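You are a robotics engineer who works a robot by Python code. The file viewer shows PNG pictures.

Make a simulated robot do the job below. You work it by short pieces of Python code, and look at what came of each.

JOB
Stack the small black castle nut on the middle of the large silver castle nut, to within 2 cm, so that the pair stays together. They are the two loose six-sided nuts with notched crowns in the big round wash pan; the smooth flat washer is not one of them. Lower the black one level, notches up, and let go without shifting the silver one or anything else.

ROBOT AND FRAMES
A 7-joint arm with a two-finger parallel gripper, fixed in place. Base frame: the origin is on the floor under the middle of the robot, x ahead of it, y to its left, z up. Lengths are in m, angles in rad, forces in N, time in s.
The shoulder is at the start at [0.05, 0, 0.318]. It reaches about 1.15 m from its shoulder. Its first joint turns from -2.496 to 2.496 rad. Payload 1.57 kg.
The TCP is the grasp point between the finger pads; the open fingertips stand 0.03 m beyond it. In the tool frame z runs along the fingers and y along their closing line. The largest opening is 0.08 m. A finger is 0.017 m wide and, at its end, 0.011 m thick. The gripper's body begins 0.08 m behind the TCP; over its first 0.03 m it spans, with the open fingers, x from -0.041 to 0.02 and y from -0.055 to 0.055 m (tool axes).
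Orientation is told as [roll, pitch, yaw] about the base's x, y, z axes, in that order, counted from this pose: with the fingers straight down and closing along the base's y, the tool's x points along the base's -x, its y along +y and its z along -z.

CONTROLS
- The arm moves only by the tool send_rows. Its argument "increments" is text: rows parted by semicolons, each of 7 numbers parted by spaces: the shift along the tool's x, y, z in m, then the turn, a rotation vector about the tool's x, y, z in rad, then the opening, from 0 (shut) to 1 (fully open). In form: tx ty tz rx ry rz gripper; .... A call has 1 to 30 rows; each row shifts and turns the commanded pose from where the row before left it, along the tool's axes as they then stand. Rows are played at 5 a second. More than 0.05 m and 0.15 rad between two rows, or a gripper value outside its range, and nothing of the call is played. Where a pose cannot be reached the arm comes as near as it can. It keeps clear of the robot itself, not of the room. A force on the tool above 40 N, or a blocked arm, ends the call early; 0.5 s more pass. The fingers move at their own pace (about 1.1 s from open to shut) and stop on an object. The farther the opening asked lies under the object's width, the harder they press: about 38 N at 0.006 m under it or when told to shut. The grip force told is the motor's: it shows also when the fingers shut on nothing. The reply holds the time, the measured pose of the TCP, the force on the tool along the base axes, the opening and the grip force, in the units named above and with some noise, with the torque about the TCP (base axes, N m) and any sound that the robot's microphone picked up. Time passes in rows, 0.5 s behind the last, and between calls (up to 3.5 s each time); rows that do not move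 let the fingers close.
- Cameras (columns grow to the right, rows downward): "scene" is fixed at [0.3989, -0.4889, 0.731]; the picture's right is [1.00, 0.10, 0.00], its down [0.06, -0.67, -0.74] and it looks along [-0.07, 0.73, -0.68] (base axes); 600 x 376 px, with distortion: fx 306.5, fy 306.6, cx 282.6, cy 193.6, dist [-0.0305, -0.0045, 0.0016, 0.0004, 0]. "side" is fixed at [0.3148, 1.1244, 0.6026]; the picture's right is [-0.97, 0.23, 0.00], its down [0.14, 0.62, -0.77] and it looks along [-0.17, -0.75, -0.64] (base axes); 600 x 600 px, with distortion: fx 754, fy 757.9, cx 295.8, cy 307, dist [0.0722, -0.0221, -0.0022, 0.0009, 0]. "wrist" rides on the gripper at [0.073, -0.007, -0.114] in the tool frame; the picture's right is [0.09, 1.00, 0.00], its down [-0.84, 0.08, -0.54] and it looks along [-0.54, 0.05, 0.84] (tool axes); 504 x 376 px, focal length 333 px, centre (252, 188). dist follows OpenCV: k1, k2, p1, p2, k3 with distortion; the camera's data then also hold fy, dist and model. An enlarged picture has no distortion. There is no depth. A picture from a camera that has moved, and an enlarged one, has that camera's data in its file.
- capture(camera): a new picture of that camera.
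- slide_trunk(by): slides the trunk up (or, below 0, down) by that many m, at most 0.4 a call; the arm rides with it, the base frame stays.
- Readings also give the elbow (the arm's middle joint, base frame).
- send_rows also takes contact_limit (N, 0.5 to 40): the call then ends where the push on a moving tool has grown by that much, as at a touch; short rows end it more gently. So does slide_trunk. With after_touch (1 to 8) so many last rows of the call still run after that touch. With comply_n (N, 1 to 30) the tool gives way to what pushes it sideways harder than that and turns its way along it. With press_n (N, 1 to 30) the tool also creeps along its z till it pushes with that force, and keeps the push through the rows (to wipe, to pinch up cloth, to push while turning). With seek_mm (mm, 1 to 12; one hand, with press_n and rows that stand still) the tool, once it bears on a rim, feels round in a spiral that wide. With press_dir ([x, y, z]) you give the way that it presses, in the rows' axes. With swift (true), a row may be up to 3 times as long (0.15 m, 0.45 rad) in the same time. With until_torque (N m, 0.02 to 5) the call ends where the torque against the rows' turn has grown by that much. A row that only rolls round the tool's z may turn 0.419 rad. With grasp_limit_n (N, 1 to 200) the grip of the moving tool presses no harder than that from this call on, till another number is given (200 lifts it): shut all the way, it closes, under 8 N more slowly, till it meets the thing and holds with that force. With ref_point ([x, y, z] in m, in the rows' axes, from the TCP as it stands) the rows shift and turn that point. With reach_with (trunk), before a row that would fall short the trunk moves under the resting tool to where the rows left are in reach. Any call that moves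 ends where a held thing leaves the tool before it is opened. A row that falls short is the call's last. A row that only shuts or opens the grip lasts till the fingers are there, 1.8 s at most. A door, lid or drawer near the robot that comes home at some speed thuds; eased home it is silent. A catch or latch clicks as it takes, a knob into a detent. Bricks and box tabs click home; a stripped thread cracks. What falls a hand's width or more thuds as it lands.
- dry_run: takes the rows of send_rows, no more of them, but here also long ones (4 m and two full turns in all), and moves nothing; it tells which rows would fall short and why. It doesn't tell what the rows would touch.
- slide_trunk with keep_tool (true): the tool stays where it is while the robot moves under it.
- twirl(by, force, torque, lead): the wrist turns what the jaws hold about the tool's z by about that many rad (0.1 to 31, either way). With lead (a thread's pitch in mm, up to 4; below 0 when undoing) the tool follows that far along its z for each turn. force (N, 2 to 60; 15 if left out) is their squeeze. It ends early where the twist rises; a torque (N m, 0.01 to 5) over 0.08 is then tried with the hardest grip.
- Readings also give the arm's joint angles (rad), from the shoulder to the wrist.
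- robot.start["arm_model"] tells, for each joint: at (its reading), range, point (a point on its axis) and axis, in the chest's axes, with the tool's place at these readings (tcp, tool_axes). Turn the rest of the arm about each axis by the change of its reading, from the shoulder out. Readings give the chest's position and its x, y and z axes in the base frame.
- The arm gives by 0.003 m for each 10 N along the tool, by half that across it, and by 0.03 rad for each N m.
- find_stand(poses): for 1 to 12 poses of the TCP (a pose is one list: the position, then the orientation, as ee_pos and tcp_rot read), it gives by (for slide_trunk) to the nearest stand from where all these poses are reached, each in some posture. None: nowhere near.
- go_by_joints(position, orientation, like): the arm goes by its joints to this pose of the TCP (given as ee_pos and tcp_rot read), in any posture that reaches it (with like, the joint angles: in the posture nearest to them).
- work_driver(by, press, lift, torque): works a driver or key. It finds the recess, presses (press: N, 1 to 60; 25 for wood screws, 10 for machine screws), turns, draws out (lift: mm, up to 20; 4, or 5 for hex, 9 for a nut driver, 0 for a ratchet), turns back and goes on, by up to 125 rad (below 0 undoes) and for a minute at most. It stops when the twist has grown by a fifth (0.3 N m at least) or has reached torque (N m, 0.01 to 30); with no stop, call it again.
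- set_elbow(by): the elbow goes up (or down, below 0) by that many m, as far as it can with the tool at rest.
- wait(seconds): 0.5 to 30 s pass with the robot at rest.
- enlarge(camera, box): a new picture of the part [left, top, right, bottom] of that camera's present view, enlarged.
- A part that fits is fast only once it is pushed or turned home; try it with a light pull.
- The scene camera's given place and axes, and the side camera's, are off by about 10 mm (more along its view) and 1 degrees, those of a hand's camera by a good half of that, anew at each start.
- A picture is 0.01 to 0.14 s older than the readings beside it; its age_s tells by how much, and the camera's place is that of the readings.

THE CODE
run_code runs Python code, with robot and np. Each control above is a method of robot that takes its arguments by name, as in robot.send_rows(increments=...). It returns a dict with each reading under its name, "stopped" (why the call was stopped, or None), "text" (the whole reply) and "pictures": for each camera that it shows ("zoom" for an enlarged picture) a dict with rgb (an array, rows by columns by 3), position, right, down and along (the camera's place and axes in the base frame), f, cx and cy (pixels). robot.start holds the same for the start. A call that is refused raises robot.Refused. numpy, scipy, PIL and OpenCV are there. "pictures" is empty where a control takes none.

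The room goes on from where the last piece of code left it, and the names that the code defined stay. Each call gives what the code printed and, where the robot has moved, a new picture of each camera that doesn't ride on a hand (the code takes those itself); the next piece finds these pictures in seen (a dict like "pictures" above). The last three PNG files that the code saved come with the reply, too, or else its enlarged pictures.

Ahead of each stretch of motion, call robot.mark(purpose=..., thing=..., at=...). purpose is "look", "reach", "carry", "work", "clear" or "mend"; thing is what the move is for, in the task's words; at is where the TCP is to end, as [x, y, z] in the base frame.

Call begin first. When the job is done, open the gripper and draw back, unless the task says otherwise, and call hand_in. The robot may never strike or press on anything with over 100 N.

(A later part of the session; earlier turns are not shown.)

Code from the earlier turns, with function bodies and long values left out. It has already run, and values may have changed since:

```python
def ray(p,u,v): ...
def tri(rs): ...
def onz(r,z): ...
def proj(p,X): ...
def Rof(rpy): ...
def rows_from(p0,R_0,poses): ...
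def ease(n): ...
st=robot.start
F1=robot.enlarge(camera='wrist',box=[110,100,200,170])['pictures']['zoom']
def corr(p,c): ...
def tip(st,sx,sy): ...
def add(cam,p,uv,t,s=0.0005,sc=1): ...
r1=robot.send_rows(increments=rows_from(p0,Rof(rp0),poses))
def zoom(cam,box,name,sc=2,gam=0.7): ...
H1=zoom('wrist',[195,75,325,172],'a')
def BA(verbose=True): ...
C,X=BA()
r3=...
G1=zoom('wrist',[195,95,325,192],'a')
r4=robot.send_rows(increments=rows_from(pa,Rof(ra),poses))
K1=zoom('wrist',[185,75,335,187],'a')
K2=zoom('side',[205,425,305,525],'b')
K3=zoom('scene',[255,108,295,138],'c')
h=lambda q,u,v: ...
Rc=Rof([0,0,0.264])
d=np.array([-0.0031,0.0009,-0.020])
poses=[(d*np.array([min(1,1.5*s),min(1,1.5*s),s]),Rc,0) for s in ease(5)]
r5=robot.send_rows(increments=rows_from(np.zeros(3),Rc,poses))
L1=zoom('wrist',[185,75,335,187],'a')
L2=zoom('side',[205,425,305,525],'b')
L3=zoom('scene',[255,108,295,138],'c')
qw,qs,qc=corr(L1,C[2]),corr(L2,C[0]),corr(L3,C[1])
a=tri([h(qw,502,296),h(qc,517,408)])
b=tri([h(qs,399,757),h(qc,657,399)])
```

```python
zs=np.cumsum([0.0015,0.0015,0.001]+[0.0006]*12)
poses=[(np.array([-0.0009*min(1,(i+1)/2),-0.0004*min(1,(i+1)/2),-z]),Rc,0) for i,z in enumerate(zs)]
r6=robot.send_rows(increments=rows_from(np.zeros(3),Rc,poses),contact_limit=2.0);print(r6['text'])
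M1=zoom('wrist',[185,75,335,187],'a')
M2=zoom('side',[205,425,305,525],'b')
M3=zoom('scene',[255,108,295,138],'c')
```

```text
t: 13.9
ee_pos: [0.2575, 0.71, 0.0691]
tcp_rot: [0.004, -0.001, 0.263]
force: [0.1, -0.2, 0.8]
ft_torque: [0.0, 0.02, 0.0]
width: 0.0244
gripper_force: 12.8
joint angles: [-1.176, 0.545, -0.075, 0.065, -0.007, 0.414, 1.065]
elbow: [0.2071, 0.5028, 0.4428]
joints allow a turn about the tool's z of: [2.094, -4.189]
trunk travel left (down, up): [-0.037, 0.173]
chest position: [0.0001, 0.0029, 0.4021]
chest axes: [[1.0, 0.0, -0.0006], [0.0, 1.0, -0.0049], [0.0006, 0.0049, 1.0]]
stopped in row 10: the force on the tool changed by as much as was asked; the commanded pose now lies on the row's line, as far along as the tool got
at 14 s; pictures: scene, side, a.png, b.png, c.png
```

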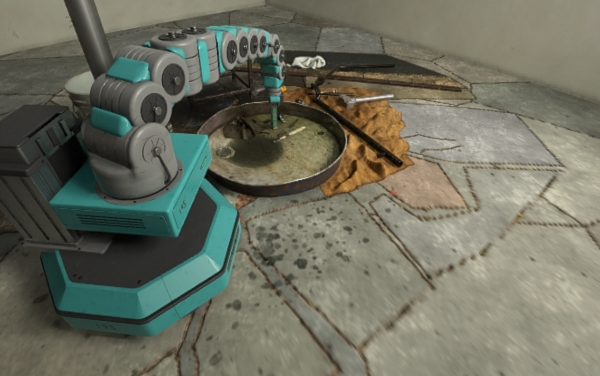

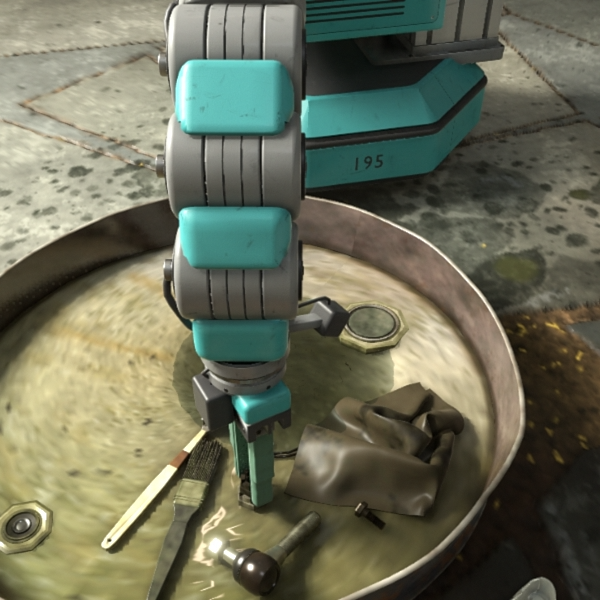

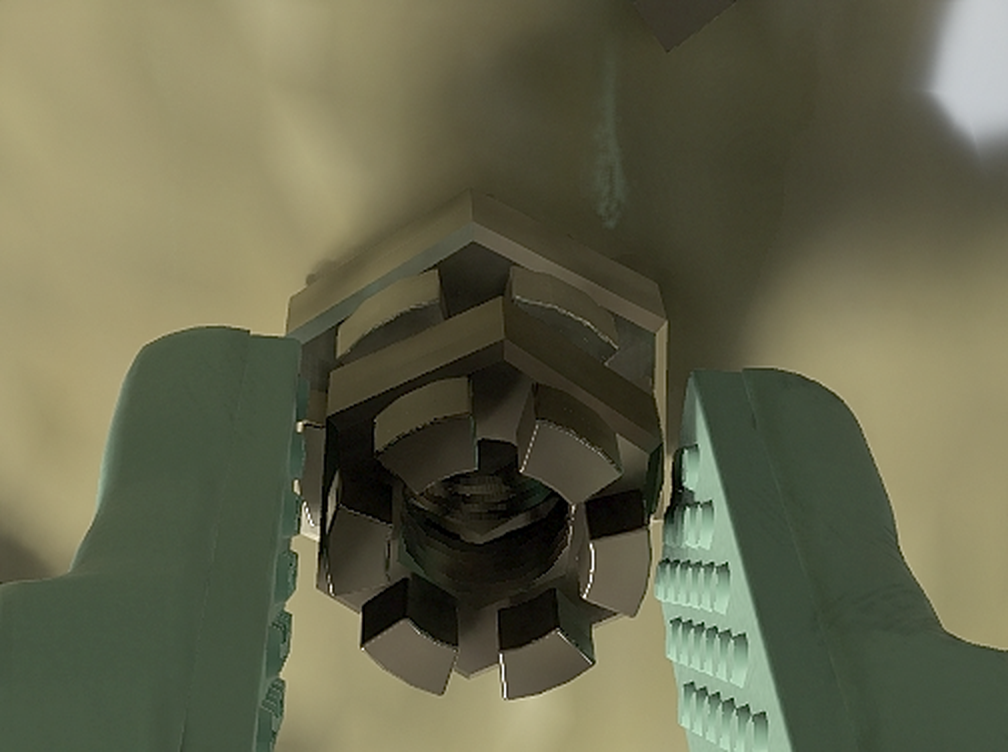

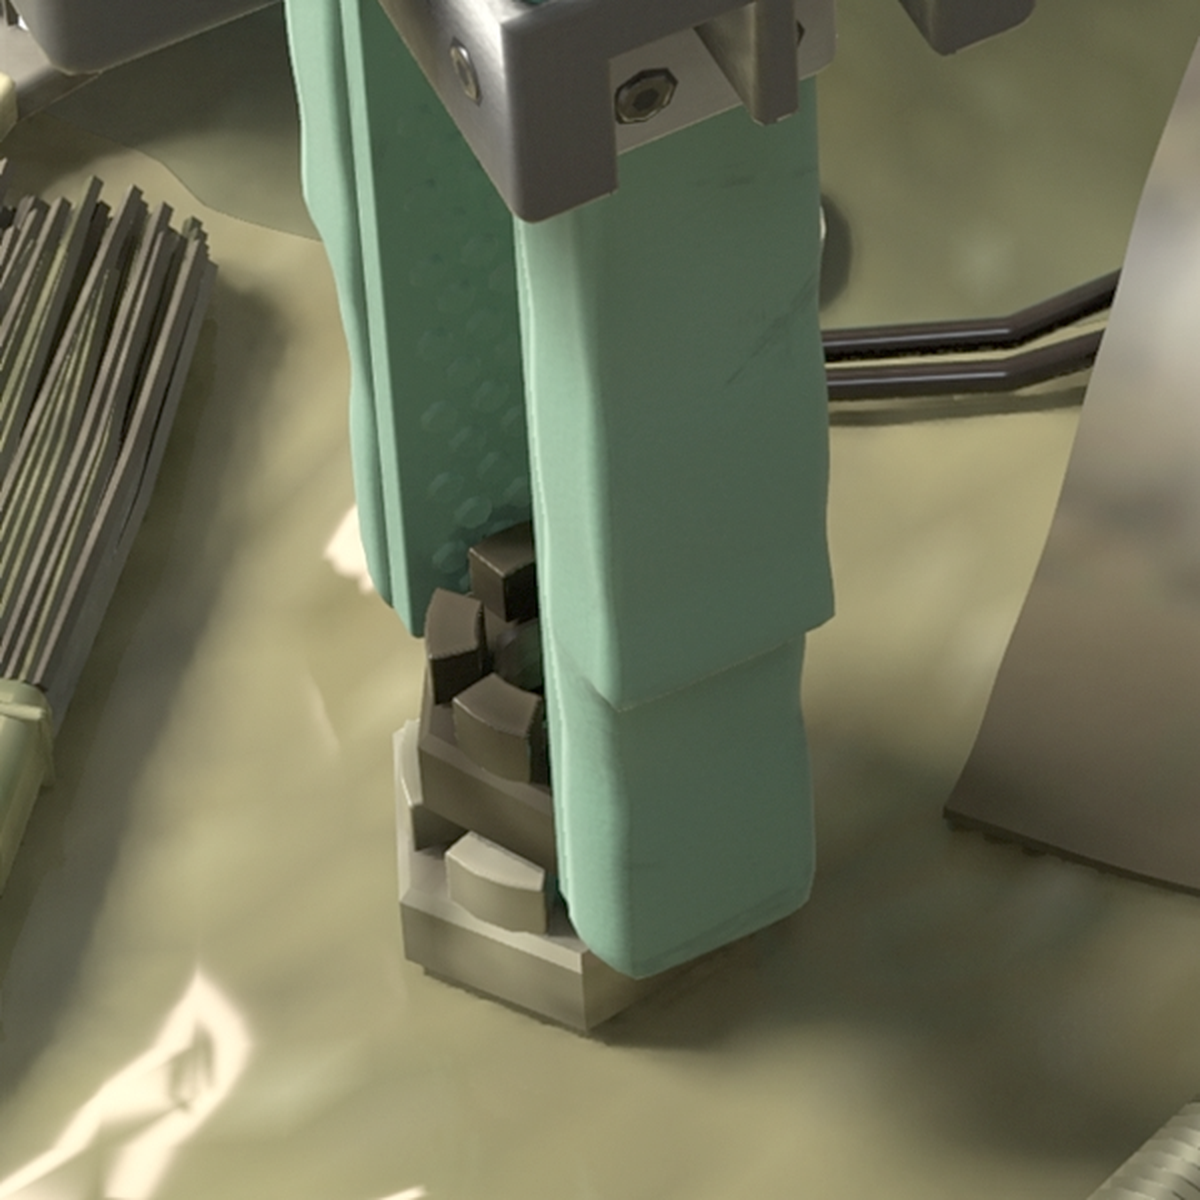

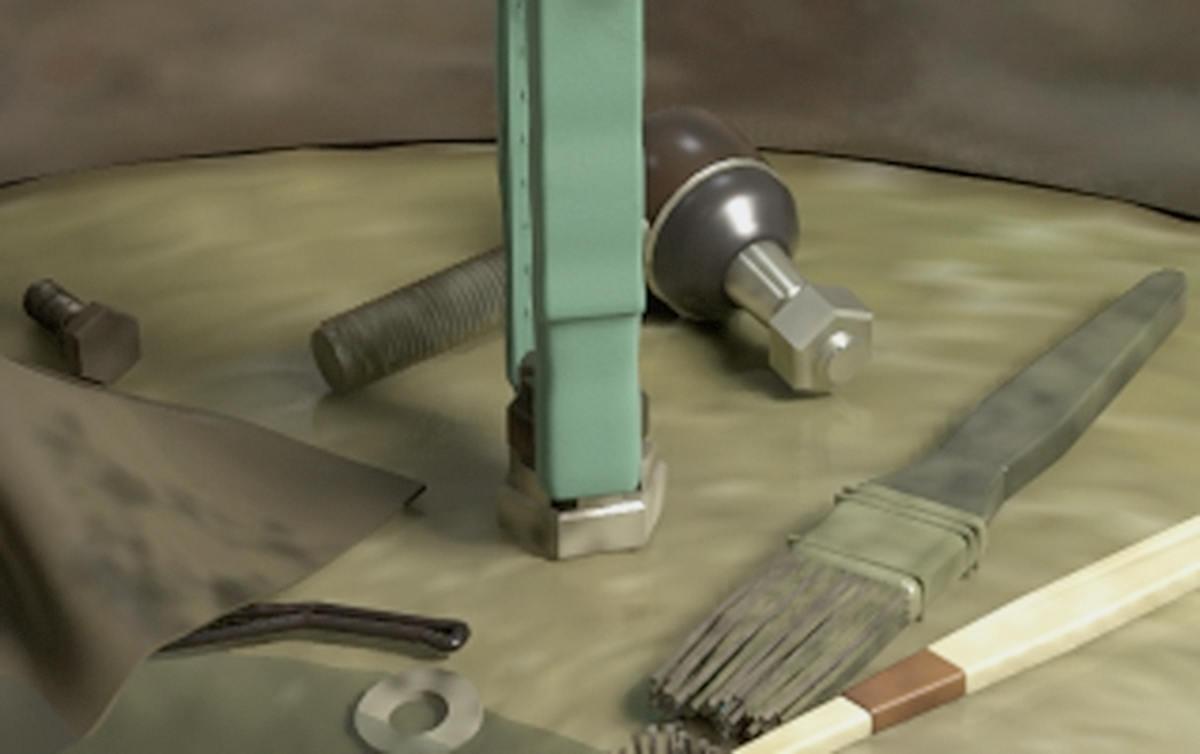

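```python
robot.mark(purpose='clear',thing='small black castle nut',at=[0.2575,0.710,0.22])
poses=[(np.zeros(3),Rc,0.5)]+[(np.array([0,0,0.15*s]),Rc,0.5+0.5*np.clip((s-0.15)/0.7,0,1)) for s in ease(9)]
r7=robot.send_rows(increments=rows_from(np.zeros(3),Rc,poses));print(r7['text'])
N1=zoom('wrist',[205,10,315,92],'a')
N2=zoom('side',[205,425,305,525],'b')
N3=zoom('scene',[255,108,295,138],'c')
```

```text
t: 16.7
ee_pos: [0.258, 0.7097, 0.2187]
tcp_rot: [0.003, -0.006, 0.264]
force: [0.0, 0.2, 0.2]
ft_torque: [0.0, 0.01, -0.01]
width: 0.0792
gripper_force: 0.1
joint angles: [-1.155, 0.45, -0.089, 0.096, 0.04, 0.466, 1.061]
elbow: [0.2056, 0.4884, 0.5643]
joints allow a turn about the tool's z of: [2.094, -4.189]
trunk travel left (down, up): [-0.037, 0.173]
chest position: [0.0001, 0.0028, 0.4021]
chest axes: [[1.0, 0.0, -0.0006], [0.0, 1.0, -0.0048], [0.0006, 0.0048, 1.0]]
at 17 s; pictures: scene, side, a.png, b.png, c.png
```

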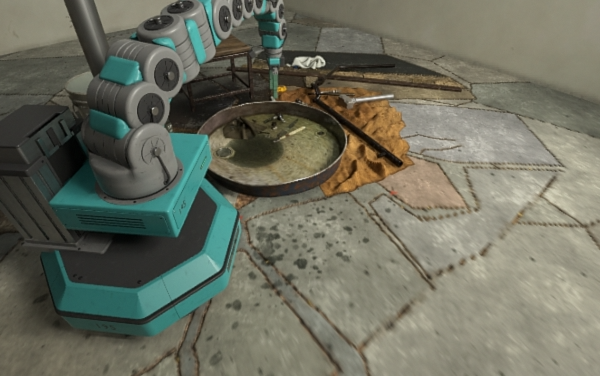

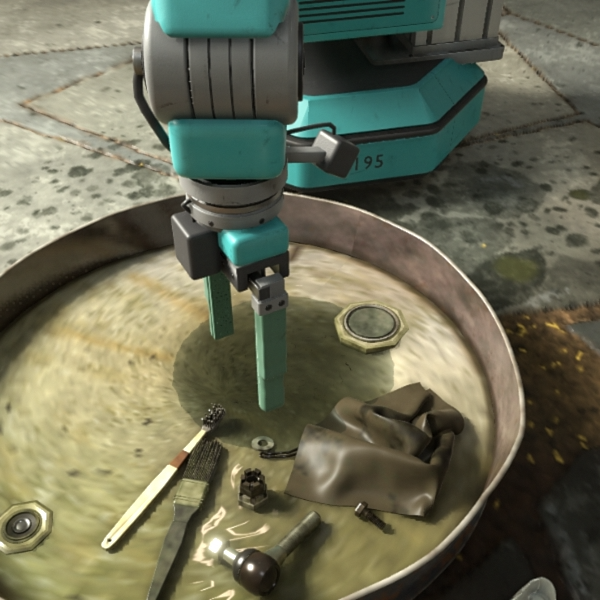

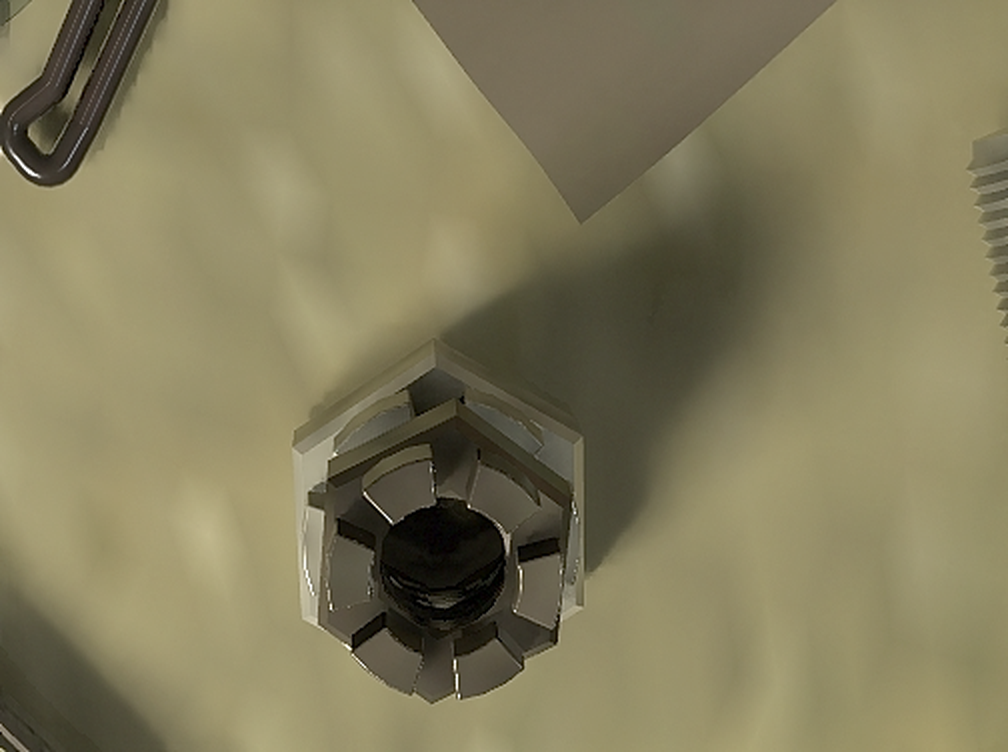

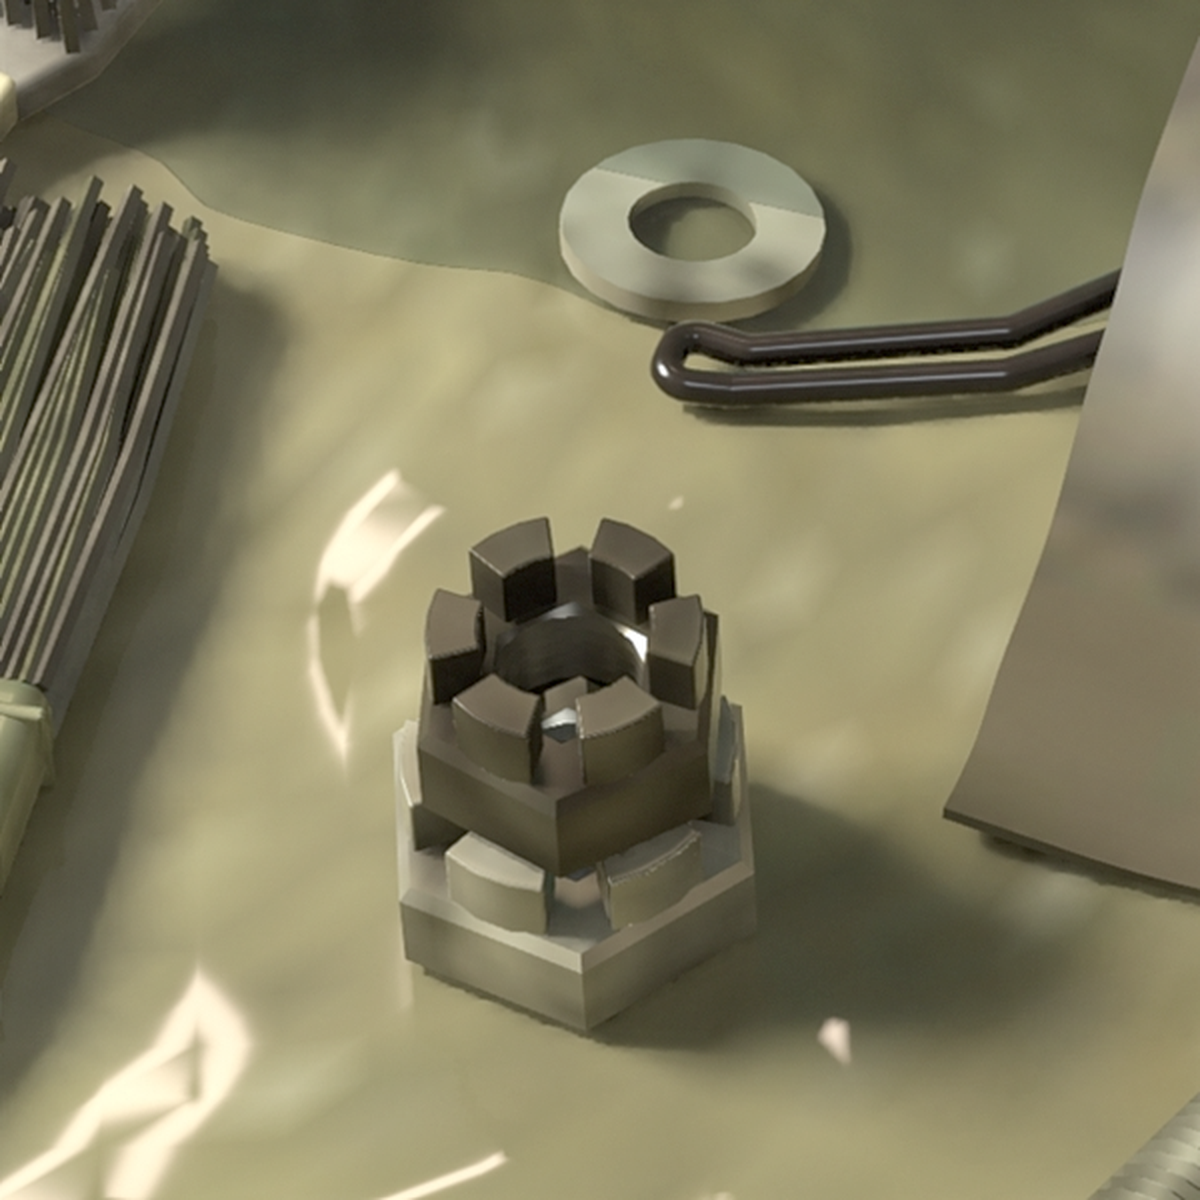

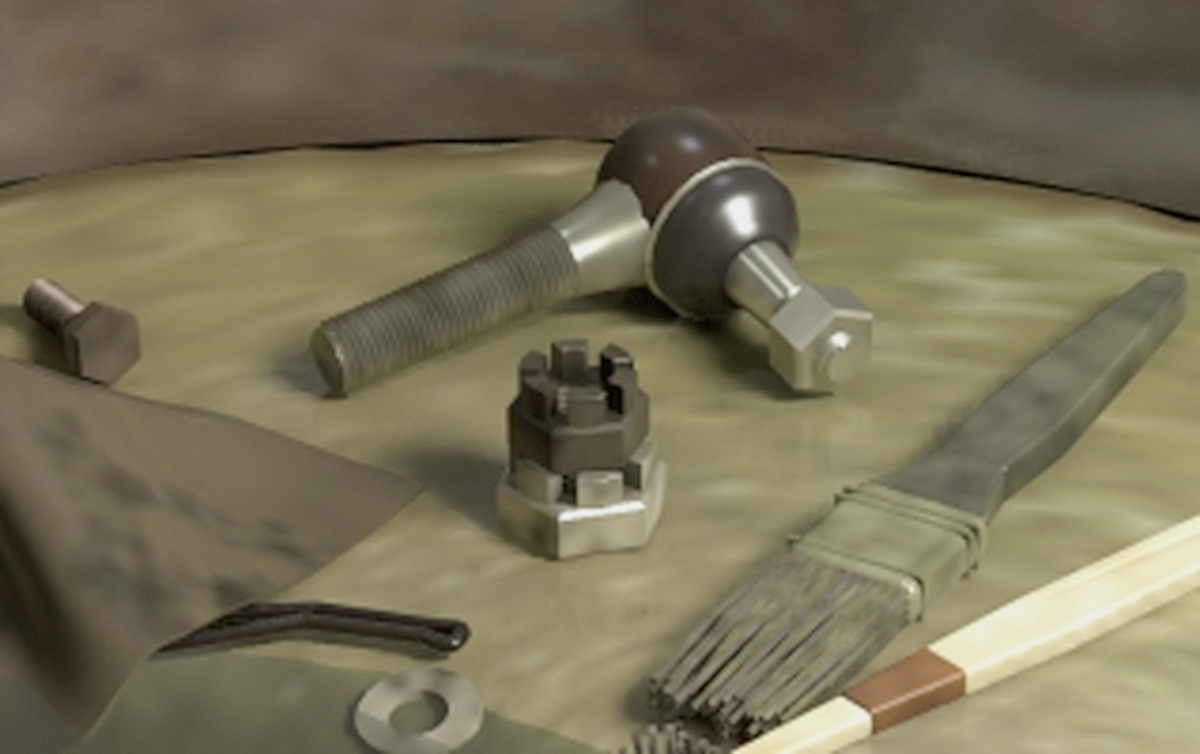

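```python
qw,qs,qc=corr(N1,C[2]),corr(N2,C[0]),corr(N3,C[1])
t=tri([h(qw,446,579),h(qs,565,628),h(qc,578,371)]);print(t,t[0]-np.array([0.2594,0.7102,0.0354]))
```

```text
(array([0.25950754, 0.70984683, 0.05049544]), [np.float64(0.000999162234578338), np.float64(0.0007026697140806317), np.float64(0.0003435940969797099)]) [ 0.00010754 -0.00035317  0.01509544]
at 17 s; pictures: none, as the robot has not moved
```

Request:
hand_in()

```text
Handed in.
```

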